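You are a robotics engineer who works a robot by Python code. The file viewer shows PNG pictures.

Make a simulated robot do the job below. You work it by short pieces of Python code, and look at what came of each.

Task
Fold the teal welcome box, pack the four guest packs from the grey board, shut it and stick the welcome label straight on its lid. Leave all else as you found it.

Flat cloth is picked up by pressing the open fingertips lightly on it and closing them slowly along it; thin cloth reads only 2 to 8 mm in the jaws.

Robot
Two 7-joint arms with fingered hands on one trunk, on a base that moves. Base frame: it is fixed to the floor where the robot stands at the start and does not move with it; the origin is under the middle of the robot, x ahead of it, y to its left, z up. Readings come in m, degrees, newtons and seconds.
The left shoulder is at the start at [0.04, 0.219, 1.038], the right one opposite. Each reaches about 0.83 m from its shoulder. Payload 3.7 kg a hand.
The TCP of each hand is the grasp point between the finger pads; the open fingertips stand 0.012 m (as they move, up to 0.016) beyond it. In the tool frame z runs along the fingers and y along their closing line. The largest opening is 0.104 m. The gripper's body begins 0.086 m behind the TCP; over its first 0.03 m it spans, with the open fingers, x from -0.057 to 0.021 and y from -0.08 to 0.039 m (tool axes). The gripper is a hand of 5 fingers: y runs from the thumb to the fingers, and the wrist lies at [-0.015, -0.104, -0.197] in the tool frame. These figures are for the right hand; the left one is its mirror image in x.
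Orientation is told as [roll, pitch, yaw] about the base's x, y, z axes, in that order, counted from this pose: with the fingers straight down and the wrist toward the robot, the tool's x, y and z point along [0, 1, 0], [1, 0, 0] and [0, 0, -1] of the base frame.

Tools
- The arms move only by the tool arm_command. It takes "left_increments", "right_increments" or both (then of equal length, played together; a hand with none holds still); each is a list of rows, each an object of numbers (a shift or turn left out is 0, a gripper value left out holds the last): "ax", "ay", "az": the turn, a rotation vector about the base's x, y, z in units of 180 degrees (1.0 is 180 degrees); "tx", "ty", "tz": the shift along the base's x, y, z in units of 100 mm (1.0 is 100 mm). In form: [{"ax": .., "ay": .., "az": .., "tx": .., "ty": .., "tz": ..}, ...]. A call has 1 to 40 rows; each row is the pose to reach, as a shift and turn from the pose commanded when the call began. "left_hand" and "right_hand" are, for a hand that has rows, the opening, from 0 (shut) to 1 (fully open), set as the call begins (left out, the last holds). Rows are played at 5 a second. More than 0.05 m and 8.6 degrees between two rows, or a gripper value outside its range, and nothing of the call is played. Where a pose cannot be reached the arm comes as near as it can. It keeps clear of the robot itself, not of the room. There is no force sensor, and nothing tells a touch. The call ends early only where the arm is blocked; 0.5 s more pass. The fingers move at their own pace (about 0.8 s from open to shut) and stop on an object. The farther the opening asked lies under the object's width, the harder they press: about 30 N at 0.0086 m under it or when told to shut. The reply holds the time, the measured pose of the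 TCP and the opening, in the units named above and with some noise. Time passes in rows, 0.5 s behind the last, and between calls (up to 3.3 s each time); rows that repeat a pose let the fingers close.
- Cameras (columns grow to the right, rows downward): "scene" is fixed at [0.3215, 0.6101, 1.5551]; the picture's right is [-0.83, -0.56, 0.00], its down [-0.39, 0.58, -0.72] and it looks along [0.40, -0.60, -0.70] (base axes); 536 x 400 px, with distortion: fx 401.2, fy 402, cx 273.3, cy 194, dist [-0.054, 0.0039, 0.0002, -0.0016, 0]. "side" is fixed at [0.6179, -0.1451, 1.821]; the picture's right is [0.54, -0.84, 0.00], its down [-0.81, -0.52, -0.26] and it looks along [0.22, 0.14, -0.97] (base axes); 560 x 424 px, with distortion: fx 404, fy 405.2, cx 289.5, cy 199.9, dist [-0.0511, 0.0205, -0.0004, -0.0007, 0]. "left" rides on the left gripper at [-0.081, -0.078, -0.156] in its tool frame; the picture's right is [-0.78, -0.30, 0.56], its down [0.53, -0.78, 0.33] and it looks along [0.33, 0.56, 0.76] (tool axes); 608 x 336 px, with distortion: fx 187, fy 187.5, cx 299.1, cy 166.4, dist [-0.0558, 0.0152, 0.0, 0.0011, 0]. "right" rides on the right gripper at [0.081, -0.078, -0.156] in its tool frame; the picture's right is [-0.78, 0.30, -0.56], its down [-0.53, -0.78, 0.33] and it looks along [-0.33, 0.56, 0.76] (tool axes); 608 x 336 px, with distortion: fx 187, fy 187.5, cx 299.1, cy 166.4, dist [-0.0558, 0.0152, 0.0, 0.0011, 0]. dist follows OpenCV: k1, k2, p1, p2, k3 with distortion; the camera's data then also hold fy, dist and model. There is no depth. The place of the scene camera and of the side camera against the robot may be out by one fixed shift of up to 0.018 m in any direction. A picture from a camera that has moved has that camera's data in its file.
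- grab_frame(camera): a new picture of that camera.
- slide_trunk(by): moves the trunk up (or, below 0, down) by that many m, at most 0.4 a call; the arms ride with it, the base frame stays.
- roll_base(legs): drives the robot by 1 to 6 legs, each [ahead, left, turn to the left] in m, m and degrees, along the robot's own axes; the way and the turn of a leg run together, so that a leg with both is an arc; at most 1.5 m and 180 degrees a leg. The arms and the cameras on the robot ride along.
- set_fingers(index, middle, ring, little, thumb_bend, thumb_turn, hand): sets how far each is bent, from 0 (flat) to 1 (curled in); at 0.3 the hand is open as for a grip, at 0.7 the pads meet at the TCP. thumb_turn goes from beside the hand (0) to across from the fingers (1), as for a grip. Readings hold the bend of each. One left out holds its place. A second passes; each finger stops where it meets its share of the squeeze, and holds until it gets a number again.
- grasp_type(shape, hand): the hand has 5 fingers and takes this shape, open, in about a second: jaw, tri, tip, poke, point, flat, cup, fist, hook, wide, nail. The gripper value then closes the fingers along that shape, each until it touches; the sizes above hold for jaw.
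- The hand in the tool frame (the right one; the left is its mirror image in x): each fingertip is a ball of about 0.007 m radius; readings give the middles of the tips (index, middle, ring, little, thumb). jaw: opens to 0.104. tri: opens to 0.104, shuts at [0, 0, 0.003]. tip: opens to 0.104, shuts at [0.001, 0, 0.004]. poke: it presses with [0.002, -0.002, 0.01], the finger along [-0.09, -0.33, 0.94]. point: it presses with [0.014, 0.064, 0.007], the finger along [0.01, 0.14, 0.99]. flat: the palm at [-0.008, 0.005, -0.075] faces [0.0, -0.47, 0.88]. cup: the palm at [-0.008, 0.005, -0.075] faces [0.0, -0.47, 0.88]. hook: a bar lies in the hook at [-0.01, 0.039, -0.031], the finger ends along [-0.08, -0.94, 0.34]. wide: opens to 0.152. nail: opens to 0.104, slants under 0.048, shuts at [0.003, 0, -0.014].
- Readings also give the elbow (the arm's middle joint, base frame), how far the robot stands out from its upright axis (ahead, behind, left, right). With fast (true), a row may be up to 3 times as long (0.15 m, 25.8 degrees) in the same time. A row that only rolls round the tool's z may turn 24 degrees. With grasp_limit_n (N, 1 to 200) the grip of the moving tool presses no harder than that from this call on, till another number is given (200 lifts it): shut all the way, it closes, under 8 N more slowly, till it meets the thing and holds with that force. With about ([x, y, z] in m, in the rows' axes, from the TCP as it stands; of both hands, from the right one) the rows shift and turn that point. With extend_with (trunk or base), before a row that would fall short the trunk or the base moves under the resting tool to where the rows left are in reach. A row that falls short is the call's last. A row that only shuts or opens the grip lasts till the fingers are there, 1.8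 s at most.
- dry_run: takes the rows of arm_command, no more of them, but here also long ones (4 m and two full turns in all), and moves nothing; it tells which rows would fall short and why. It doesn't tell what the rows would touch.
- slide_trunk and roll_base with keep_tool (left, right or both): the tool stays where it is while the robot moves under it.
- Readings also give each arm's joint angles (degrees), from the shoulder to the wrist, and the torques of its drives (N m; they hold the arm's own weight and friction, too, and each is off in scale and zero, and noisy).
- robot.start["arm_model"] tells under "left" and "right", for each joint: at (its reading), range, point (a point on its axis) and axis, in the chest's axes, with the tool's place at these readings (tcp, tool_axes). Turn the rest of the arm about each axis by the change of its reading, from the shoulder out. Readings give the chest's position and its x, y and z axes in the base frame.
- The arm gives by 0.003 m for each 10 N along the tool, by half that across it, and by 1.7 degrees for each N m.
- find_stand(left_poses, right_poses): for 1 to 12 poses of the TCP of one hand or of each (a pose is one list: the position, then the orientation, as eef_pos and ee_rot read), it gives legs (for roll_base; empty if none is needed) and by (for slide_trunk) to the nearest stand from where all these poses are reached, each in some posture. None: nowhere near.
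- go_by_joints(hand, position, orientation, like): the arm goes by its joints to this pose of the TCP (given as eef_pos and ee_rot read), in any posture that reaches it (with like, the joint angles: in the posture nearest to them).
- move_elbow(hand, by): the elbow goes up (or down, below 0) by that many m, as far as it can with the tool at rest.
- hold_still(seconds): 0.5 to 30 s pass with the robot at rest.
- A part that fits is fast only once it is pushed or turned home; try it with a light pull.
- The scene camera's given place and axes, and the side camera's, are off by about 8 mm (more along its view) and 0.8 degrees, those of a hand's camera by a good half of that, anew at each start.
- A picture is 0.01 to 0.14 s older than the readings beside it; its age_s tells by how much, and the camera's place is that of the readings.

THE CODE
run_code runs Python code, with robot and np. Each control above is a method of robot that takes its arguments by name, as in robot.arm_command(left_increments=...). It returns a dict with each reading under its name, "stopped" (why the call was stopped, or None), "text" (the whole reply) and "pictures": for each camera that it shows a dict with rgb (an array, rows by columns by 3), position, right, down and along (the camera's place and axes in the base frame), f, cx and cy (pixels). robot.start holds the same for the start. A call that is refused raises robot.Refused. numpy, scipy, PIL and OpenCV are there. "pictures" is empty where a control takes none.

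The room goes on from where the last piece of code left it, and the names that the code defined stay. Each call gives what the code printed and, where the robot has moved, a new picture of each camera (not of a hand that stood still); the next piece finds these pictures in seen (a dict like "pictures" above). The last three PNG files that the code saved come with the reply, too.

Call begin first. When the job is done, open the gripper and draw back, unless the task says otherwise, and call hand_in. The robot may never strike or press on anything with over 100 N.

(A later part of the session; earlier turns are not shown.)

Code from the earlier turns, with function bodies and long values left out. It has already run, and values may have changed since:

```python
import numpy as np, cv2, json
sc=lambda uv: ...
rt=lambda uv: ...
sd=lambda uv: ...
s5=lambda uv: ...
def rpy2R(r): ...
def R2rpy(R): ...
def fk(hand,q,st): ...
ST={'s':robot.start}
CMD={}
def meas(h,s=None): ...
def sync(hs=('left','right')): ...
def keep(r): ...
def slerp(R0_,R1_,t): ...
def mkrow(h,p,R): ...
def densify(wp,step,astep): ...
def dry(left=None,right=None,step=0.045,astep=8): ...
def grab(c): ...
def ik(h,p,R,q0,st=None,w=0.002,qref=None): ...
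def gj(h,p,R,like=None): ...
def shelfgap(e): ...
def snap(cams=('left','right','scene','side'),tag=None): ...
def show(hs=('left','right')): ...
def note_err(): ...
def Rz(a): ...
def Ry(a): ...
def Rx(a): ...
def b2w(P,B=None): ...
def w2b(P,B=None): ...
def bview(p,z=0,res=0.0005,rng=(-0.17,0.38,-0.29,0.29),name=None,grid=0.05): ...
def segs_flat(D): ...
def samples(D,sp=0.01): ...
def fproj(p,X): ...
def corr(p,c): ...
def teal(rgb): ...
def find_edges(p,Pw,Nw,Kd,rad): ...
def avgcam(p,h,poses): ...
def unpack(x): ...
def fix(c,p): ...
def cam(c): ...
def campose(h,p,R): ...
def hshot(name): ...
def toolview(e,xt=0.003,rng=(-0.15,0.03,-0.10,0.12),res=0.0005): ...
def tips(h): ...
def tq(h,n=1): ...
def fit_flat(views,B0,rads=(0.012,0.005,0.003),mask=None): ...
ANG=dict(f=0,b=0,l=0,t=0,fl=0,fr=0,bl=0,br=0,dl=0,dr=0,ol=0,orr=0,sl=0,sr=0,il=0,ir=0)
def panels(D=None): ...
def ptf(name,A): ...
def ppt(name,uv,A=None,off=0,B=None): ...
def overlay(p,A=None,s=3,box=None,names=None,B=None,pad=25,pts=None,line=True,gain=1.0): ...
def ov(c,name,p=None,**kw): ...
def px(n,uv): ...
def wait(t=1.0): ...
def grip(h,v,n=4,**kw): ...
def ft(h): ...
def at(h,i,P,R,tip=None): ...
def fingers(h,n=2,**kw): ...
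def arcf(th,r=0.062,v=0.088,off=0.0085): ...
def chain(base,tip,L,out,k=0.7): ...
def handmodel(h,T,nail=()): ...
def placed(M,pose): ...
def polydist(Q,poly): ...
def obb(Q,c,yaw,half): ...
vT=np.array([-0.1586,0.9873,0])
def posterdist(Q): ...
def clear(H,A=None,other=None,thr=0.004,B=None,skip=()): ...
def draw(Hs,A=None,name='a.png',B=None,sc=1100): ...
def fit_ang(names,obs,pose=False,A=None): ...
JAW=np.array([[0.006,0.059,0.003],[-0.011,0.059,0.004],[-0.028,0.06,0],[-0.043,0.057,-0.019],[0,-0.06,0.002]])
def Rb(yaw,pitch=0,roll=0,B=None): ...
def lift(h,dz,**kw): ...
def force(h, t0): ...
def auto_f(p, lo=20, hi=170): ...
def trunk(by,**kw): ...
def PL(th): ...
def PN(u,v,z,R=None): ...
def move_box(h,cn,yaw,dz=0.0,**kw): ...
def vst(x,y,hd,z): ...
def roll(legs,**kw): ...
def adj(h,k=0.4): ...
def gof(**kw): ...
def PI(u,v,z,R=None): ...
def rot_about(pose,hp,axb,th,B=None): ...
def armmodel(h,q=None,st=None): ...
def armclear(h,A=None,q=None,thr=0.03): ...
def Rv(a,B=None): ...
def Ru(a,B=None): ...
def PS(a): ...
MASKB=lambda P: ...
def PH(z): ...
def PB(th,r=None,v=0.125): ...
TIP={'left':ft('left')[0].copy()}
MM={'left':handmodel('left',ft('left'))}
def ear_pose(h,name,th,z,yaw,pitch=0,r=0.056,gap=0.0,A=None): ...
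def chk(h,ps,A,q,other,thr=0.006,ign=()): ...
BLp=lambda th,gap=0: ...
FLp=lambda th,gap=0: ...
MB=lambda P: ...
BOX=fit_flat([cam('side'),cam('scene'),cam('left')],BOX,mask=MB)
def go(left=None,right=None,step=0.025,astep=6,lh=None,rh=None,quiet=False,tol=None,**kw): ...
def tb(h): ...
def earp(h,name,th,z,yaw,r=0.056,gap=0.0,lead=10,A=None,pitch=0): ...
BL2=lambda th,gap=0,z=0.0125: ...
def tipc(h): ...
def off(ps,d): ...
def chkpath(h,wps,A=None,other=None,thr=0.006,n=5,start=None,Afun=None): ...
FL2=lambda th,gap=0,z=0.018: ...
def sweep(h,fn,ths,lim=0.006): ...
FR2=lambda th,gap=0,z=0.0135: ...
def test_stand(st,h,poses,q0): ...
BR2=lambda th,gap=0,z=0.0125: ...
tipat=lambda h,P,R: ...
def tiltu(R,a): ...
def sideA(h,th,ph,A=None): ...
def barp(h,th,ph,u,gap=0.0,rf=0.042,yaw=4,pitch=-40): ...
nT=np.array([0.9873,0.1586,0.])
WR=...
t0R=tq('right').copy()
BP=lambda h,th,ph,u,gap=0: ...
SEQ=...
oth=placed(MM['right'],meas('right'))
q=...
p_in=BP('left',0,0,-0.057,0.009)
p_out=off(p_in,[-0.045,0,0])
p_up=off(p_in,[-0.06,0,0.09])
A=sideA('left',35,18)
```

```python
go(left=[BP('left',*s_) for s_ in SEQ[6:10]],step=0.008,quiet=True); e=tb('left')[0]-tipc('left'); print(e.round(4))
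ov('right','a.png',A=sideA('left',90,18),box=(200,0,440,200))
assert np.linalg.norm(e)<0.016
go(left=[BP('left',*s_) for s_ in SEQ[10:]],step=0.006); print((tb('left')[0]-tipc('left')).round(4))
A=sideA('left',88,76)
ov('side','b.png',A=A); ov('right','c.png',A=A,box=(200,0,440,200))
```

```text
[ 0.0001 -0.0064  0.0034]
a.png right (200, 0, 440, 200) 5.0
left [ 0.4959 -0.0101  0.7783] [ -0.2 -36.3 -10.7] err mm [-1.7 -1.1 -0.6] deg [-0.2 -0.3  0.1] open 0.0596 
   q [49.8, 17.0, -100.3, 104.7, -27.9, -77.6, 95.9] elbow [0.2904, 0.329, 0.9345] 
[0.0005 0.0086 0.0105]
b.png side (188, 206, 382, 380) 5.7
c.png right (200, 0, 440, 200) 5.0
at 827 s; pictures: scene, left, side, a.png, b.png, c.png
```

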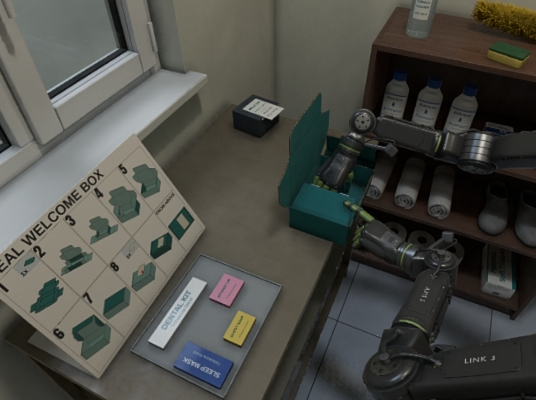

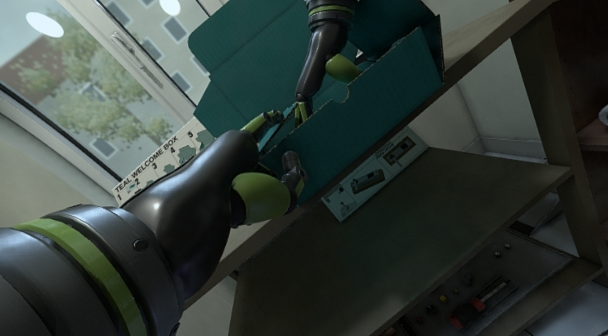

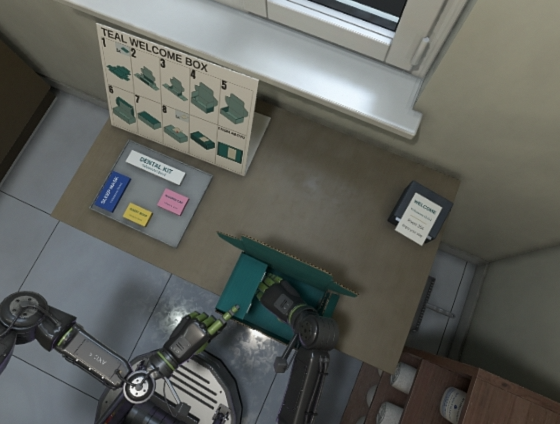

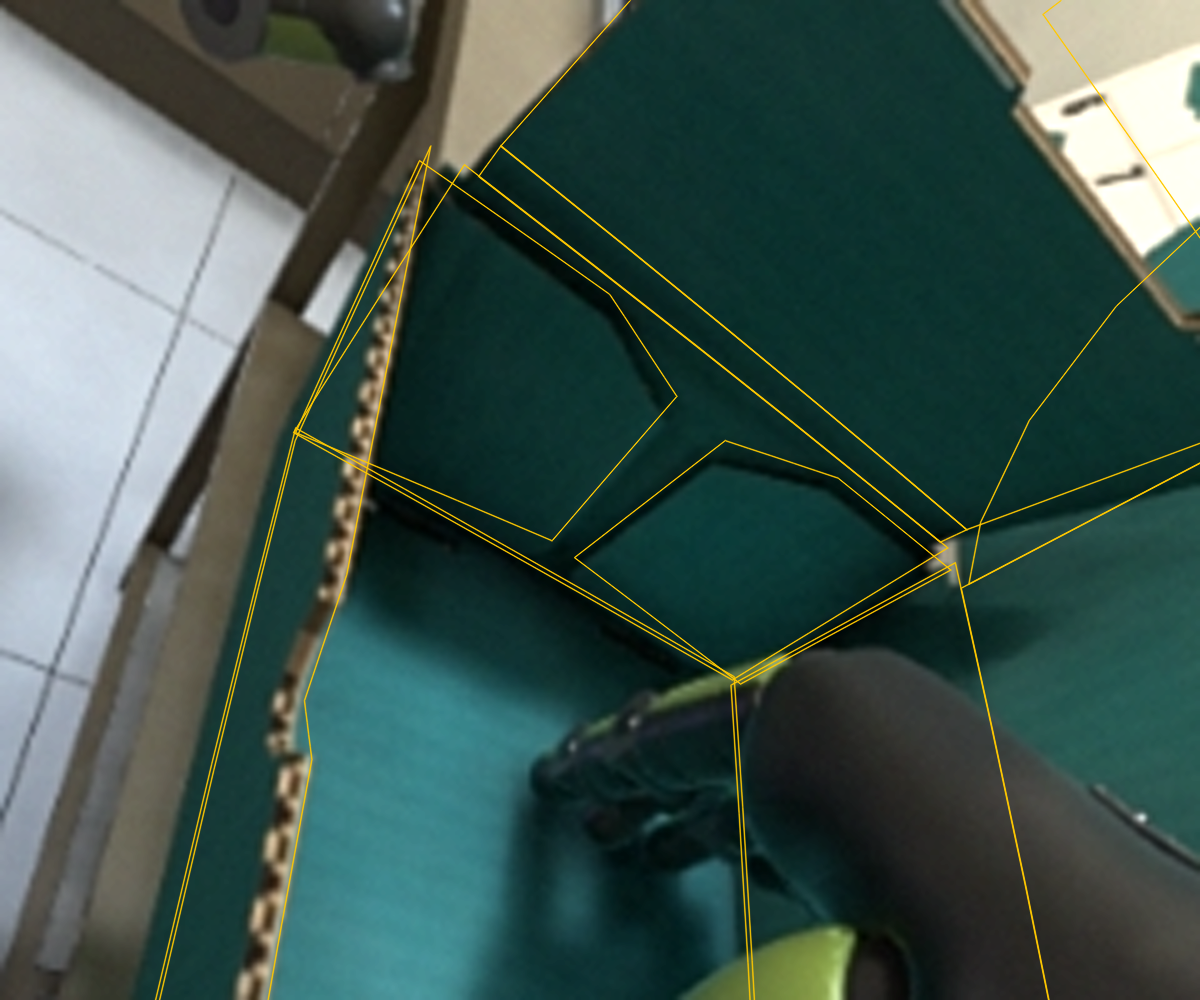

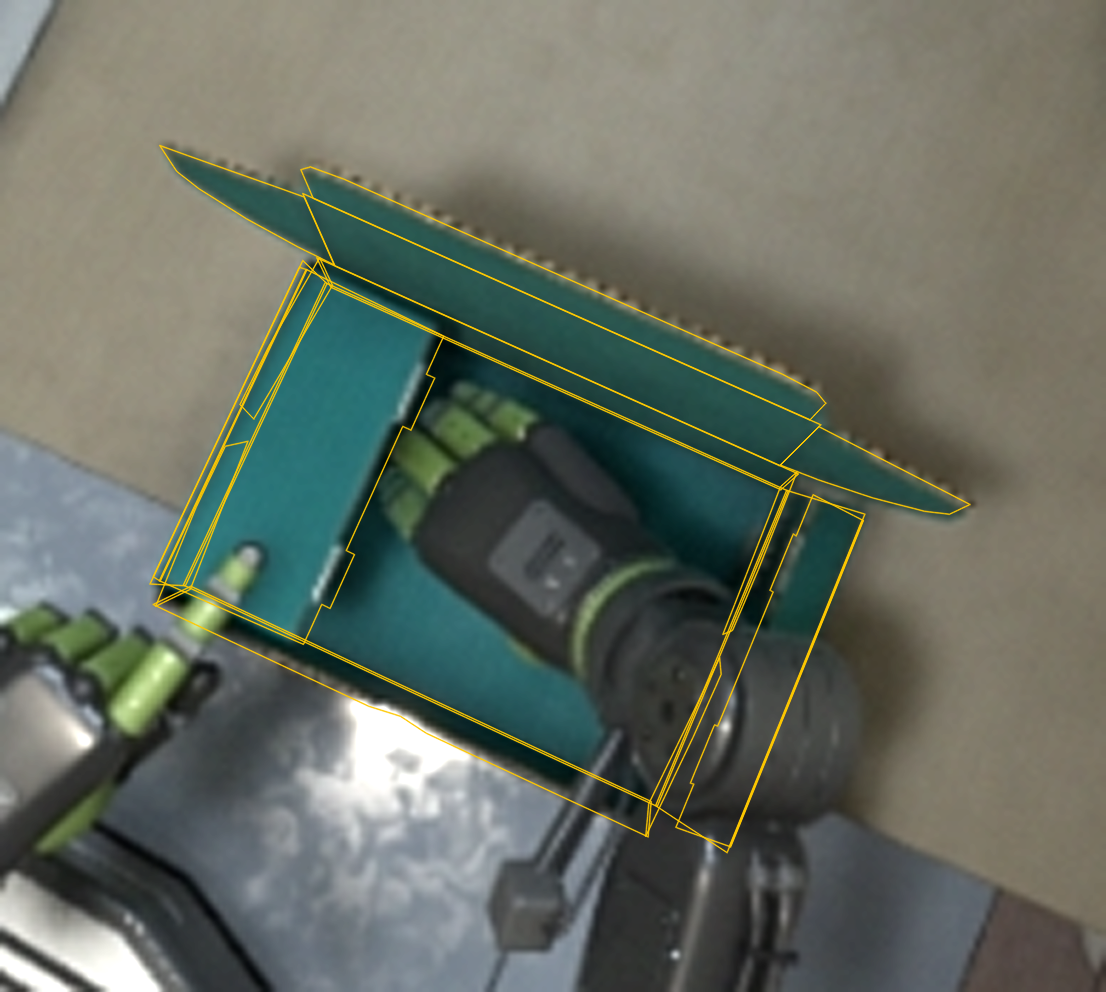

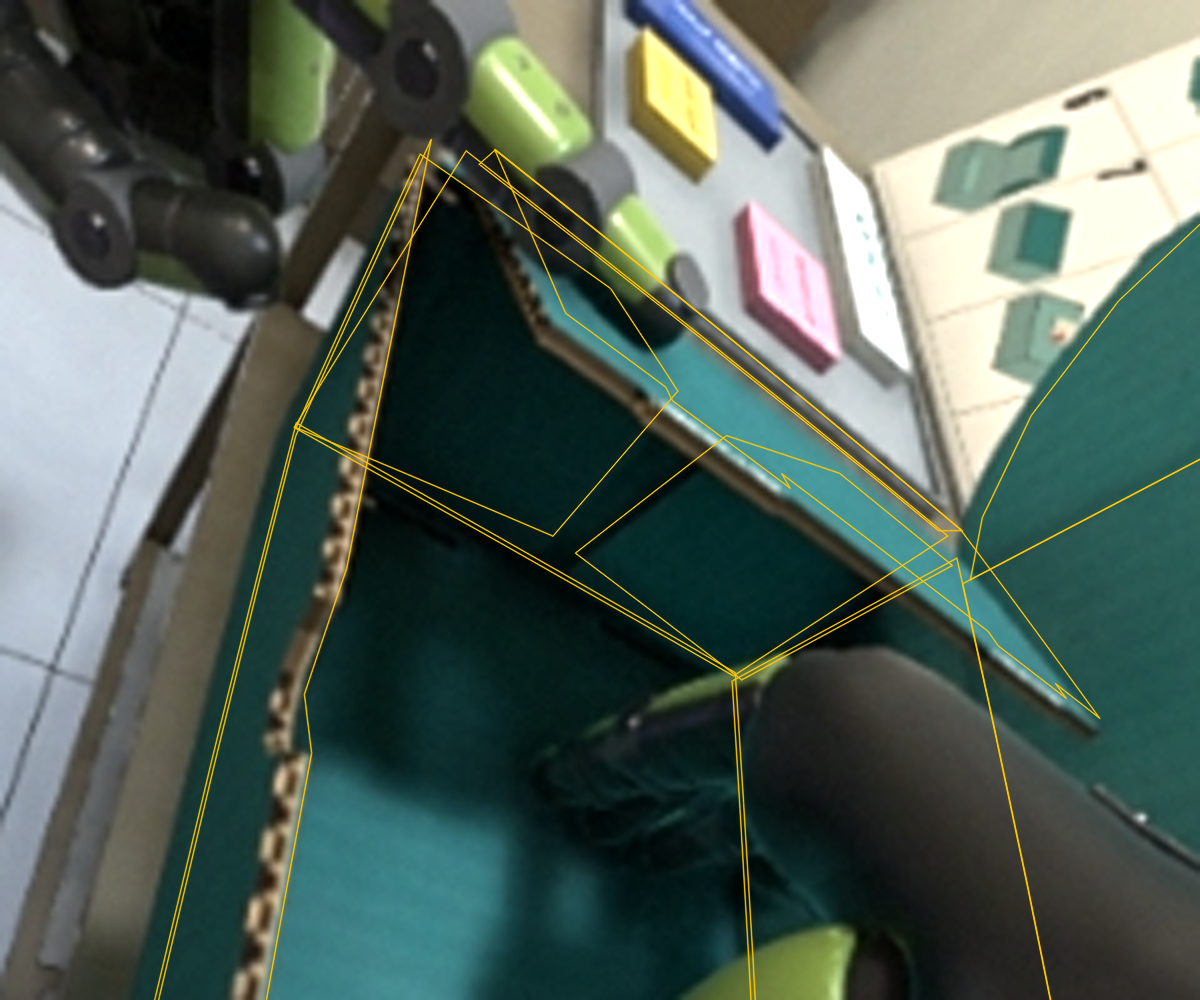

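```python
go(left=[BP('left',90,60,-0.047),BP('left',85,45,-0.047),BP('left',72,36,-0.047),BP('left',55,30,-0.05),BP('left',48,28,-0.055)],step=0.008,quiet=True)
gof(left=off(CMD['left'],[-0.05,0.0,0.06]),quiet=True)
go(right=(b2w([-0.008,-0.005,0.022]),Rb(74)),step=0.008,quiet=True); adj('right')
gof(right=[(b2w([-0.012,0.005,0.10]),Rb(72)),(b2w([-0.02,0.0,0.16]),Rb(66)),(b2w([-0.12,-0.14,0.19]),Rb(45,-5))])
keep(robot.grasp_type(shape='jaw',hand='left'))
ANG.update(ol=66,sl=26,il=21)
ov('side','b.png'); ov('left','c.png',box=(200,0,480,240)); ov('right','a.png')
```

```text
right [ 0.52   -0.2524  0.9546] [ 0.2 -5.2 54.3] err mm [ 1.6 -0.9  0.2] deg [0.3 0.  0.2] open 0.0999 
   q [30.4, 49.0, -1.2, 106.2, 80.0, -91.7, -25.1] elbow [0.2365, -0.4279, 0.968] gap 0.069
b.png side (179, 206, 382, 380) 5.7
c.png left (200, 0, 480, 240) 4.2
a.png right (197, 1, 448, 240) 4.2
at 842 s; pictures: scene, right, left, side, b.png, c.png, a.png
```

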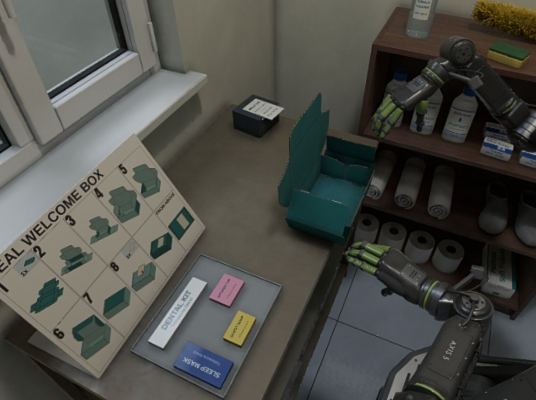

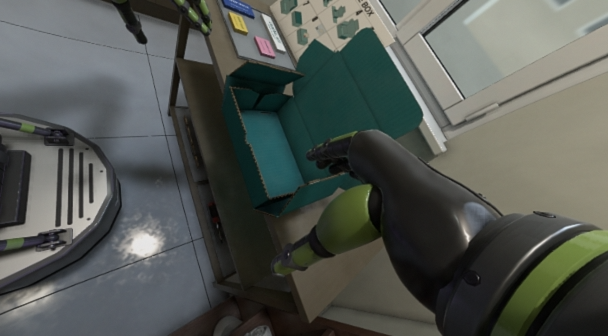

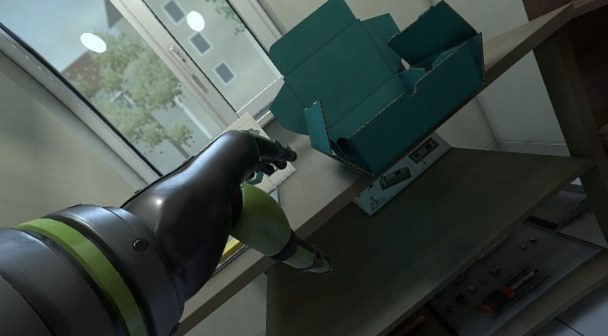

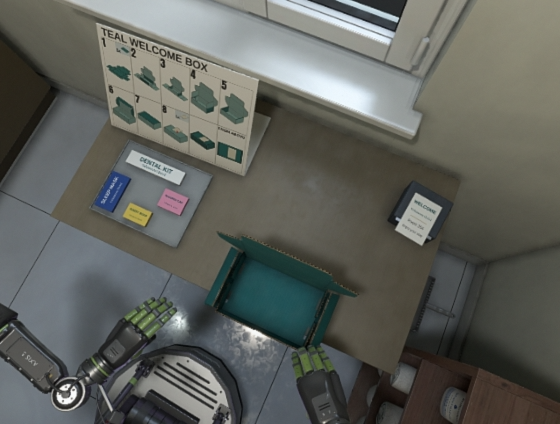

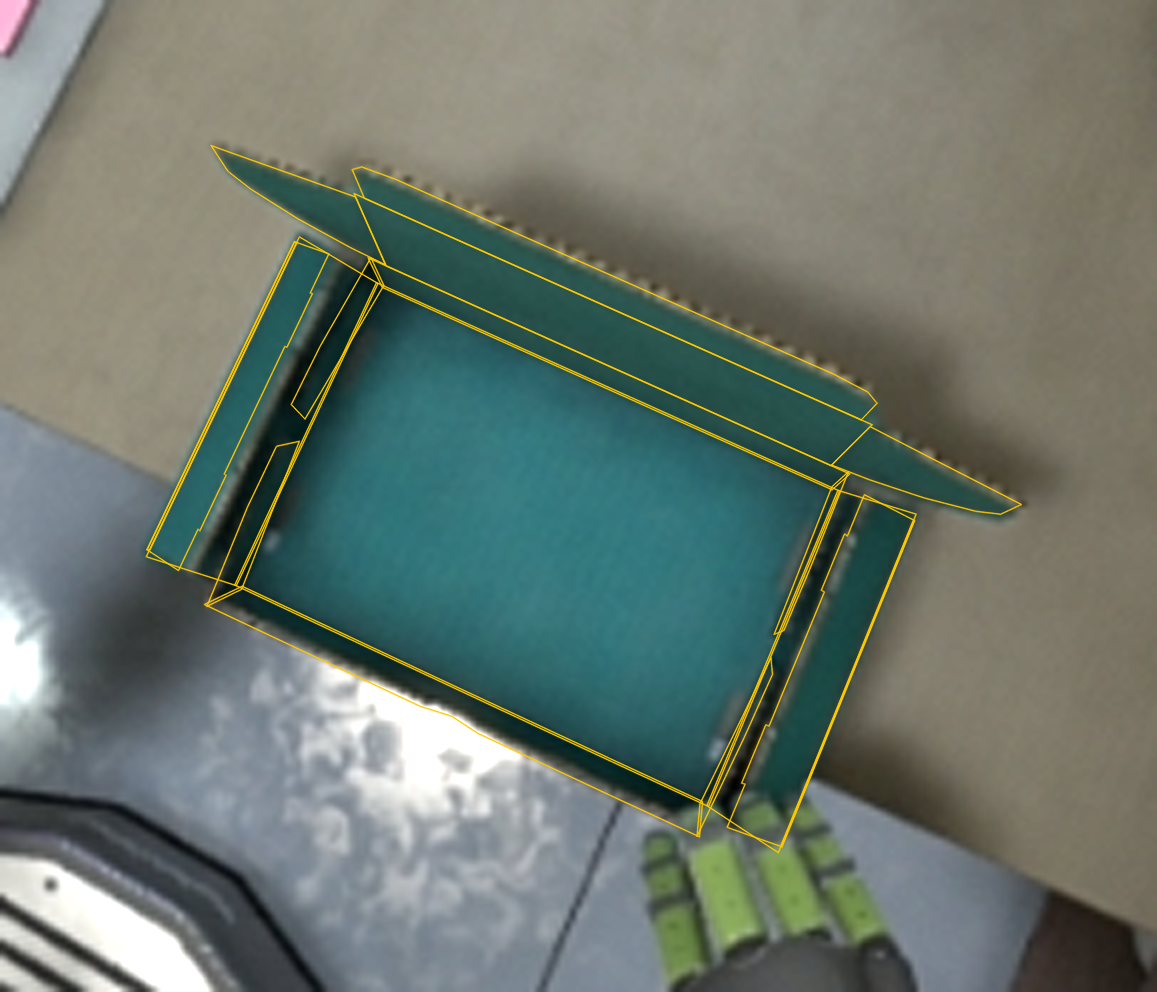

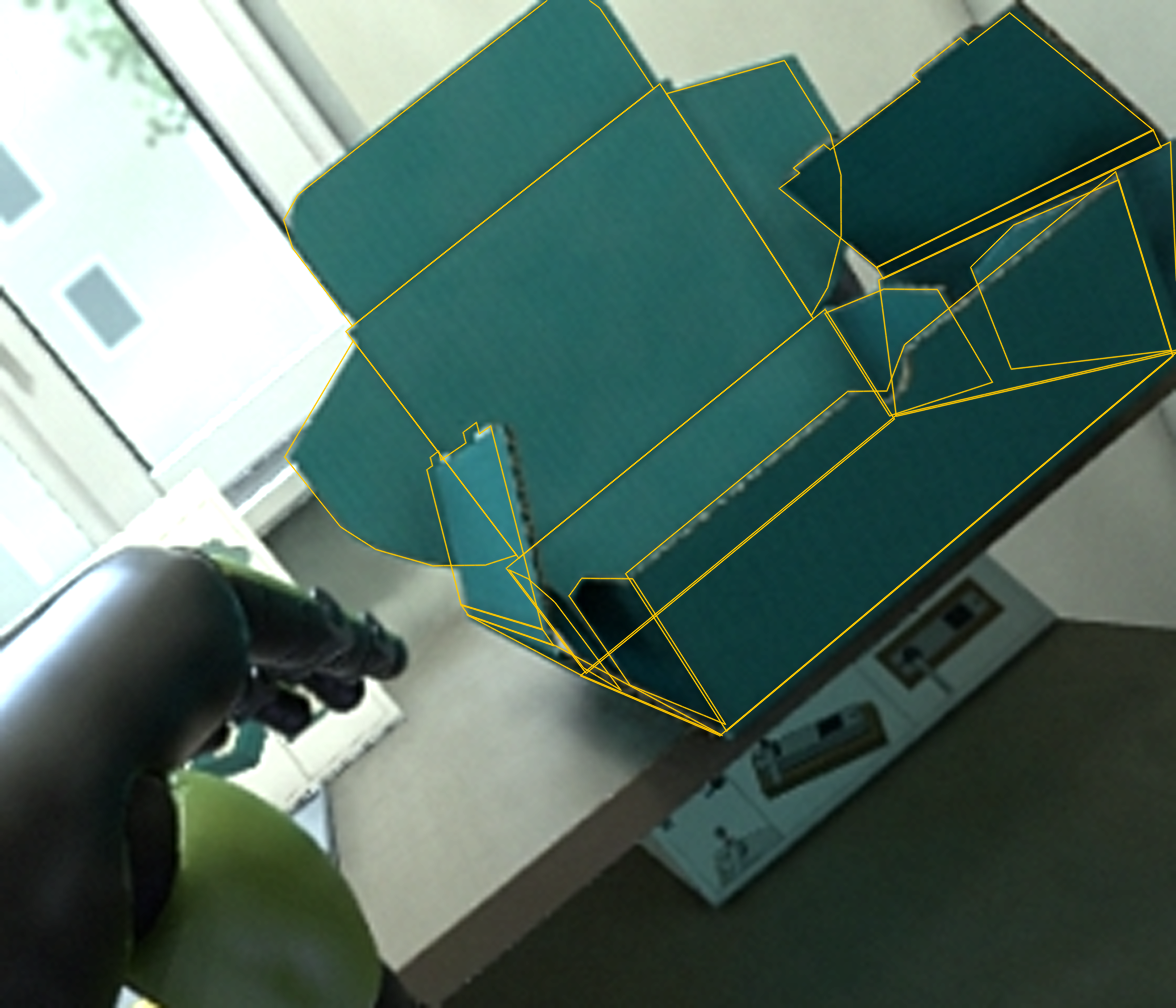

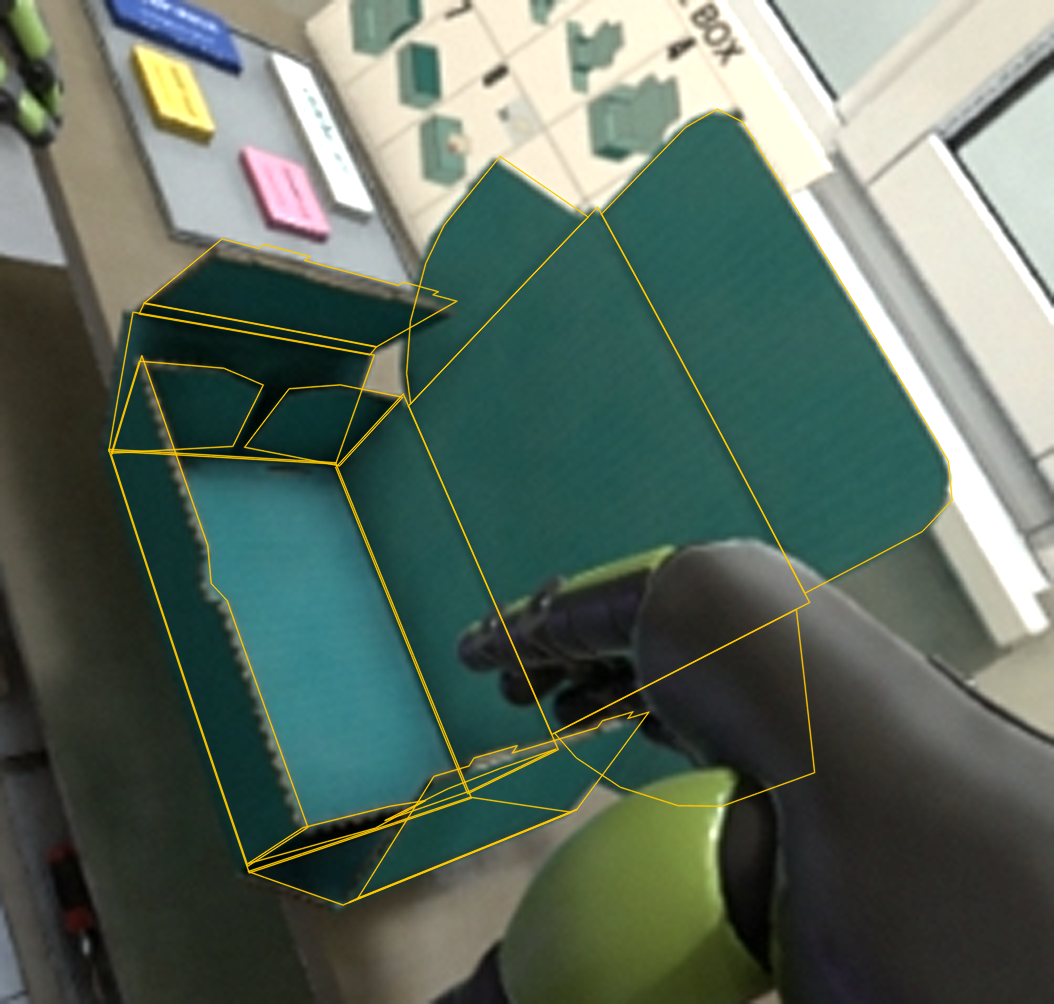

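```python
ANG.update(f=86.5,sl=30,il=22)
gof(left=(b2w([-0.12,0.30,0.15]),Rb(-45,-20)),quiet=True)
Rp=Rb(0,-4); Pp=[-0.0765,-0.012,0.036]
W=[(b2w([-0.10,-0.05,0.16]),Rb(15,-4)),(b2w([Pp[0],Pp[1],0.11]),Rp),(b2w(Pp),Rp)]
MM['right']=handmodel('right',JAW*[1,0.55,1]); chkpath('right',W,other=placed(MM['left'],CMD['left']),thr=0.01)
gof(right=W[:2],rh=0.5,quiet=True); gof(right=W[2],step=0.015)
grip('right',0.0,8,grasp_limit_n=10); show(['right'])
cn=(nT*0.636+vT*-0.12)[:2]
move_box('right',cn,9.1,dz=0.001,step=0.008)
lift('right',-0.001); grip('right',0.6,5,grasp_limit_n=200); lift('right',0.09); adj('right')
ov('side','b.png'); ov('scene','a.png')
```

```text
0 [30, 37, -15, 123, 43, -93, 16] {} ik 0.0 0.121
1 [28, 27, -25, 119, 21, -93, 31] {} ik 0.0 0.168
2 [20, 28, -28, 114, 15, -81, 31] {} ik 0.0 0.17
right [ 0.5417 -0.1178  0.7979] [-0.3 -3.8  9.2] err mm [ 0.6  0.4 -2.5] deg [-0.3  0.1  0.1] open 0.051 
   q [21.7, 28.7, -29.5, 114.1, 15.9, -81.0, 32.4] elbow [0.2265, -0.3324, 0.8815] gap 0.165
right [ 0.5416 -0.1178  0.798 ] [-0.4 -3.8  9.2] err mm [ 0.2  0.2 -1.4] deg [-0.4  0.1  0.1] open 0.0007 
   q [21.7, 28.7, -29.5, 114.1, 15.9, -81.0, 32.4] elbow [0.2265, -0.3324, 0.8815] gap 0.165
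right [ 0.5725 -0.0407  0.8011] [-0.4 -3.8  9.1] err mm [-1.   0.7  0.7] deg [-0.4  0.1 -0. ] open 0.0 
   q [29.8, 16.8, -36.0, 103.5, 9.0, -82.9, 34.1] elbow [0.2657, -0.2655, 0.8762] gap 0.223
b.png side (161, 175, 359, 349) 5.7
a.png scene (219, 76, 377, 285) 4.8
at 862 s; pictures: scene, right, left, side, b.png, a.png
```

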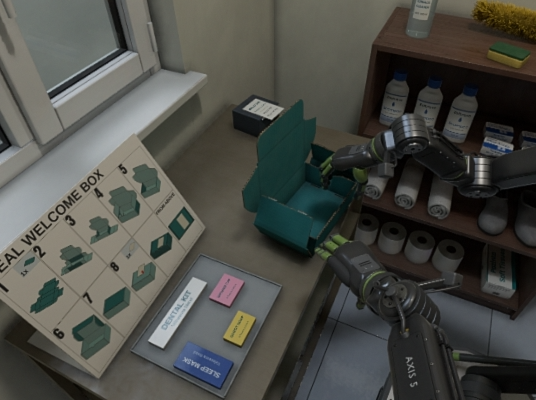

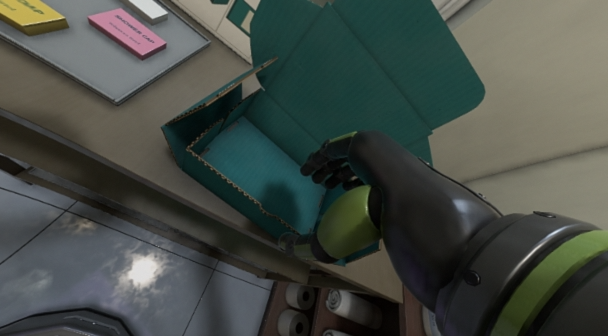

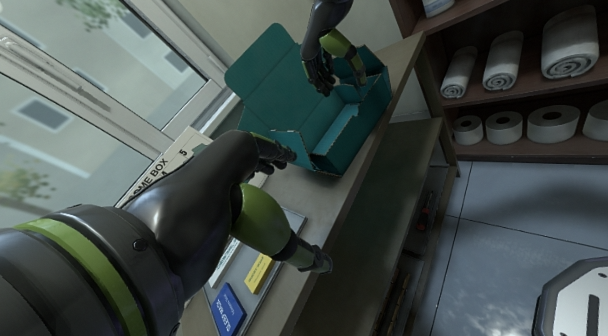

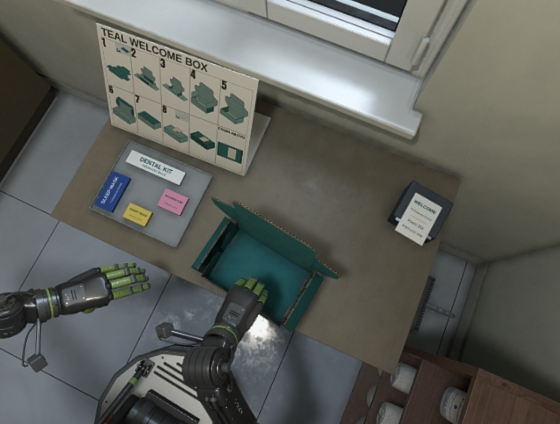

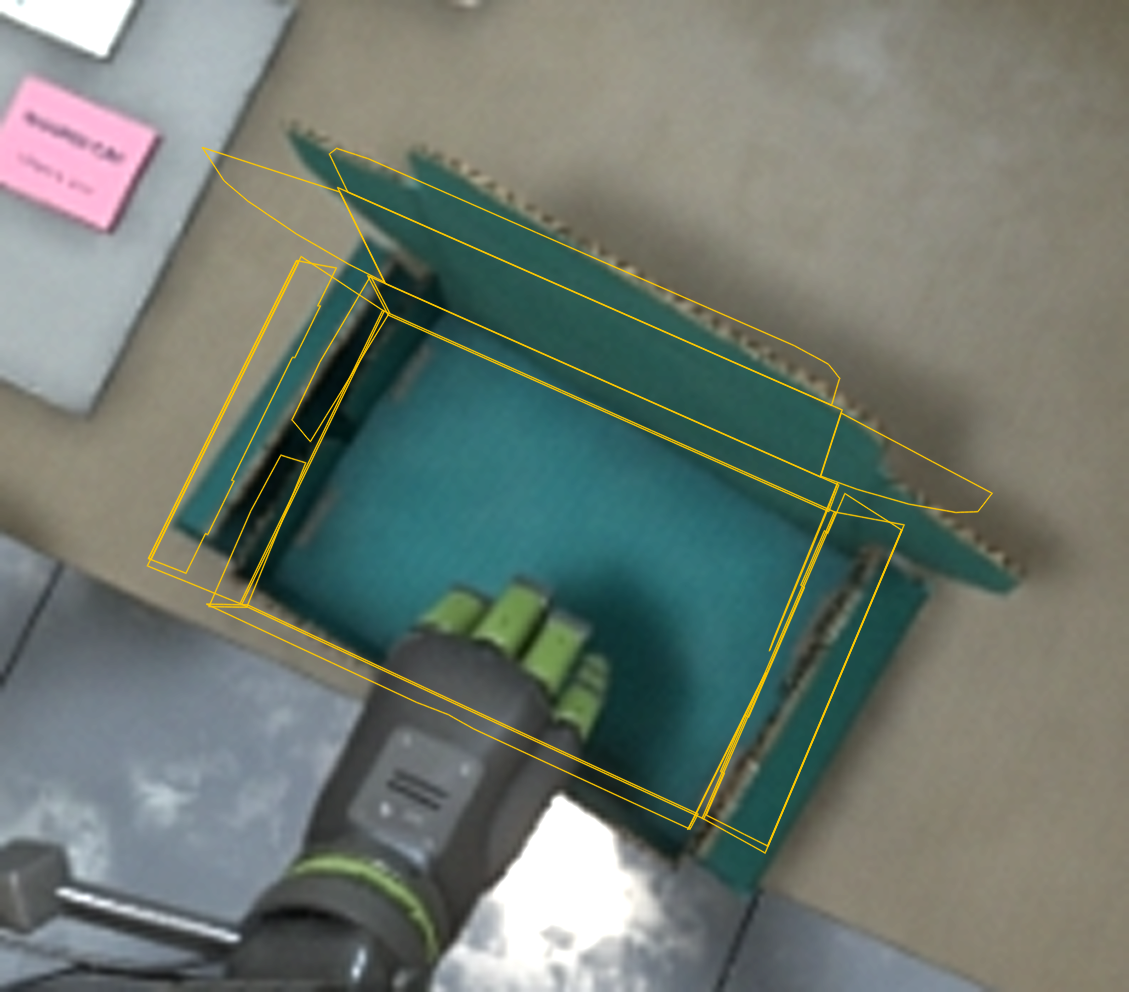

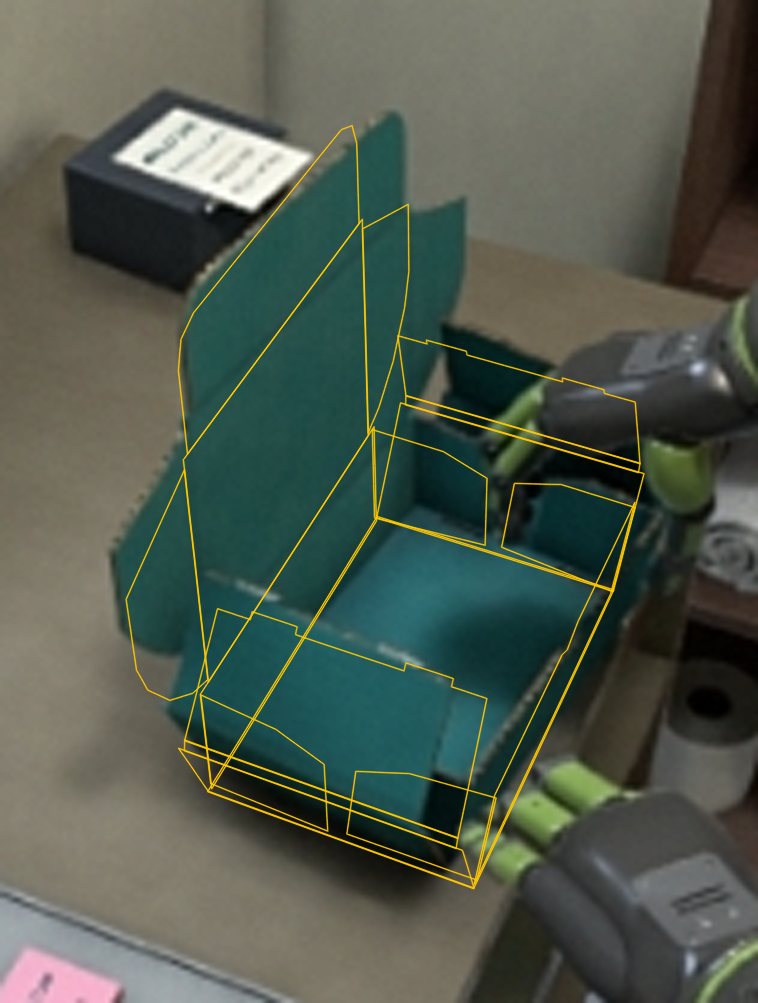

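```python
wait(1.0) if 'wait' in globals() else None
Bg=dict(BOX,yaw=1.5,c=BOX['c']+[0,-0.015])
ov('side','b.png',B=Bg); ov('scene','a.png',B=Bg); ov('right','c.png',B=Bg)
```

```text
b.png side (166, 172, 365, 358) 5.4
a.png scene (217, 72, 385, 281) 4.8
c.png right (140, 0, 509, 292) 3.3
at 867 s; pictures: scene, side, b.png, a.png, c.png
```

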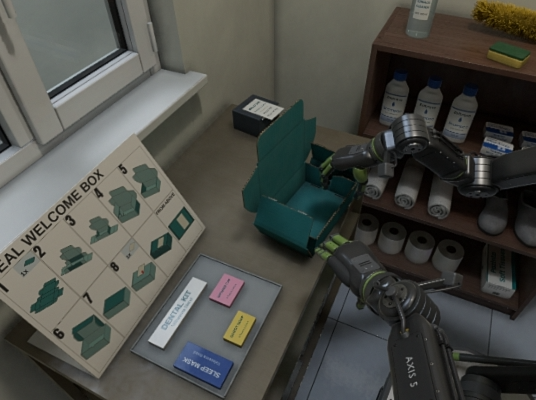

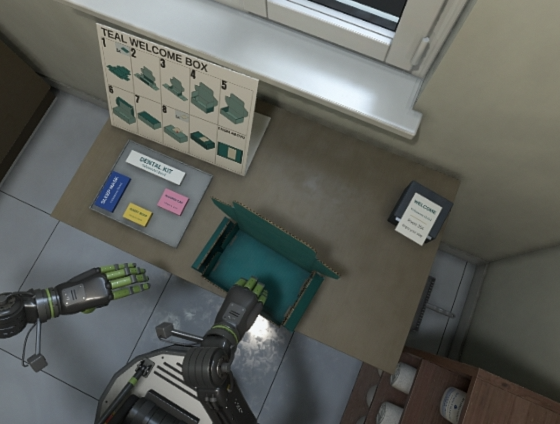

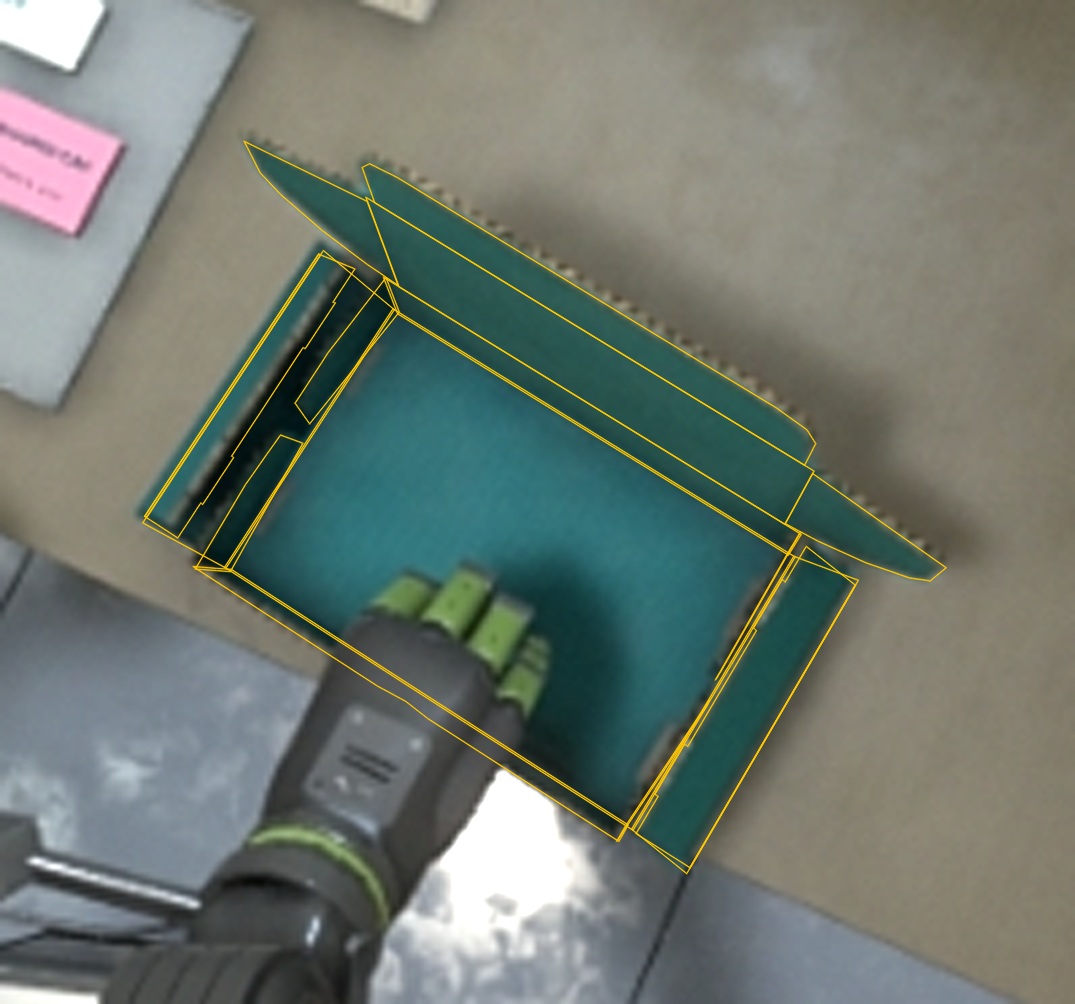

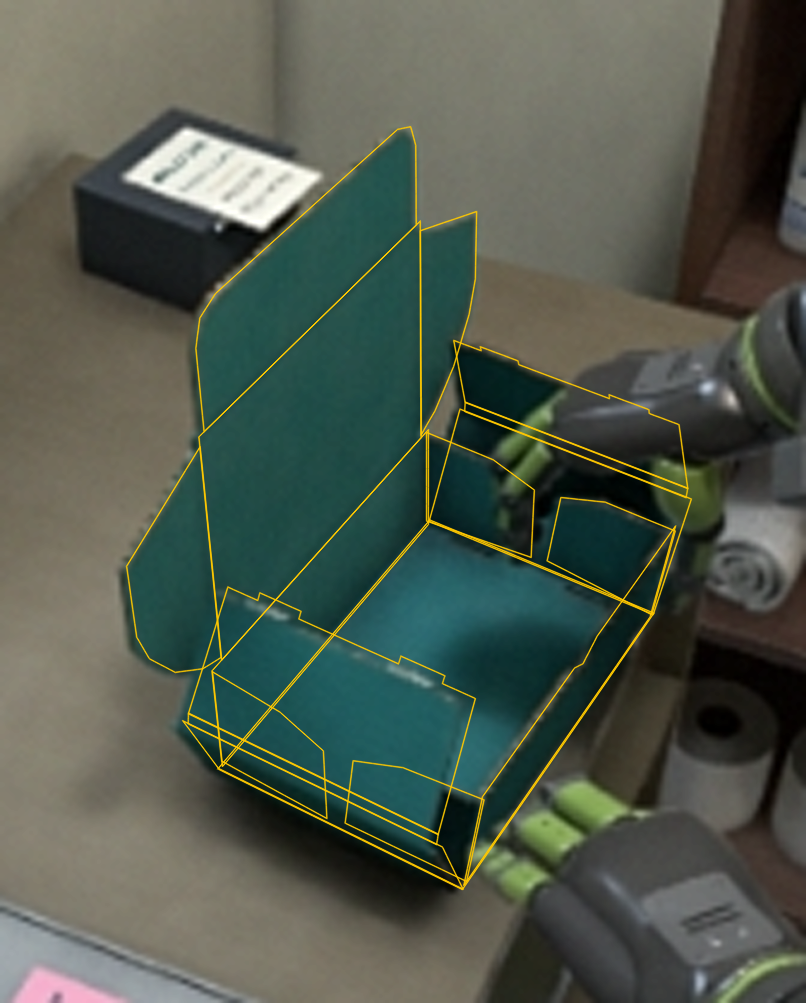

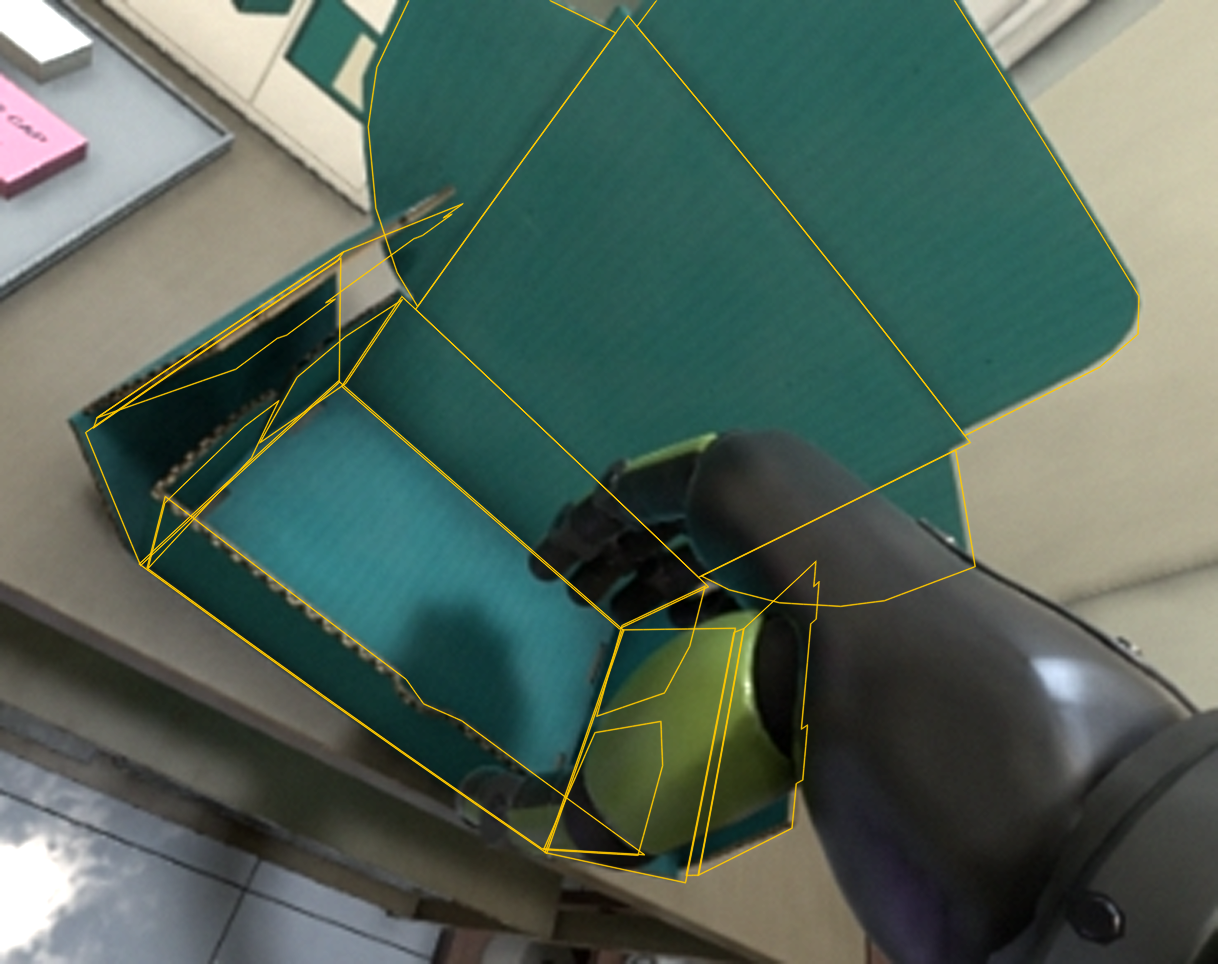

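```python
BOX['yaw']=1.5; BOX['c']=BOX['c']+[0.001,-0.014]; ANG.update(ol=64,sl=28,il=22,f=85.5,b=86)
JT={}
for o in (1.0,0.8,0.6,0.45,0.3,0.15,0.0):
    grip('left',o,4); JT[o]=ft('left')*[-1,1,1]; print(o,JT[o].round(4).tolist())
grip('left',0.63,5)
OS=sorted(JT)
def jawtips(h,o):
    T=np.array([[np.interp(o,OS,[JT[k][i,j] for k in OS]) for j in range(3)] for i in range(5)]); return T*([1,1,1] if h=='right' else [-1,1,1])
```

```text
1.0 [[0.0054, 0.0588, 0.0033], [-0.0109, 0.059, 0.004], [-0.0271, 0.059, -0.0003], [-0.0426, 0.0563, -0.0179], [-0.0003, -0.0596, 0.0006]]
0.8 [[0.0058, 0.048, 0.0041], [-0.0104, 0.0483, 0.0041], [-0.0282, 0.0491, 0.0002], [-0.0432, 0.0499, -0.0159], [0.0002, -0.0494, 0.0027]]
0.6 [[0.0059, 0.0375, 0.0034], [-0.0105, 0.0386, 0.0045], [-0.0266, 0.039, -0.0002], [-0.0425, 0.0425, -0.0135], [0.0003, -0.0388, 0.0035]]
0.45 [[0.0063, 0.0301, 0.0048], [-0.0106, 0.0301, 0.0044], [-0.0275, 0.0307, -0.0002], [-0.0422, 0.0324, -0.0116], [0.0002, -0.0305, 0.0022]]
0.3 [[0.0065, 0.0228, 0.0035], [-0.0118, 0.0231, 0.0039], [-0.027, 0.0231, 0.0006], [-0.042, 0.0263, -0.0121], [0.0001, -0.0222, 0.0023]]
0.15 [[0.0058, 0.0145, 0.004], [-0.0108, 0.0152, 0.0033], [-0.0269, 0.014, 0.0002], [-0.0434, 0.0184, -0.012], [0.0001, -0.0158, 0.0025]]
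0.0 [[0.0068, -0.0005, 0.0034], [-0.0116, 0.0014, 0.0034], [-0.027, 0.0038, -0.0004], [-0.0433, 0.0066, -0.0116], [-0.0011, 0.0051, -0.0016]]
at 882 s; pictures: scene, left, side
```

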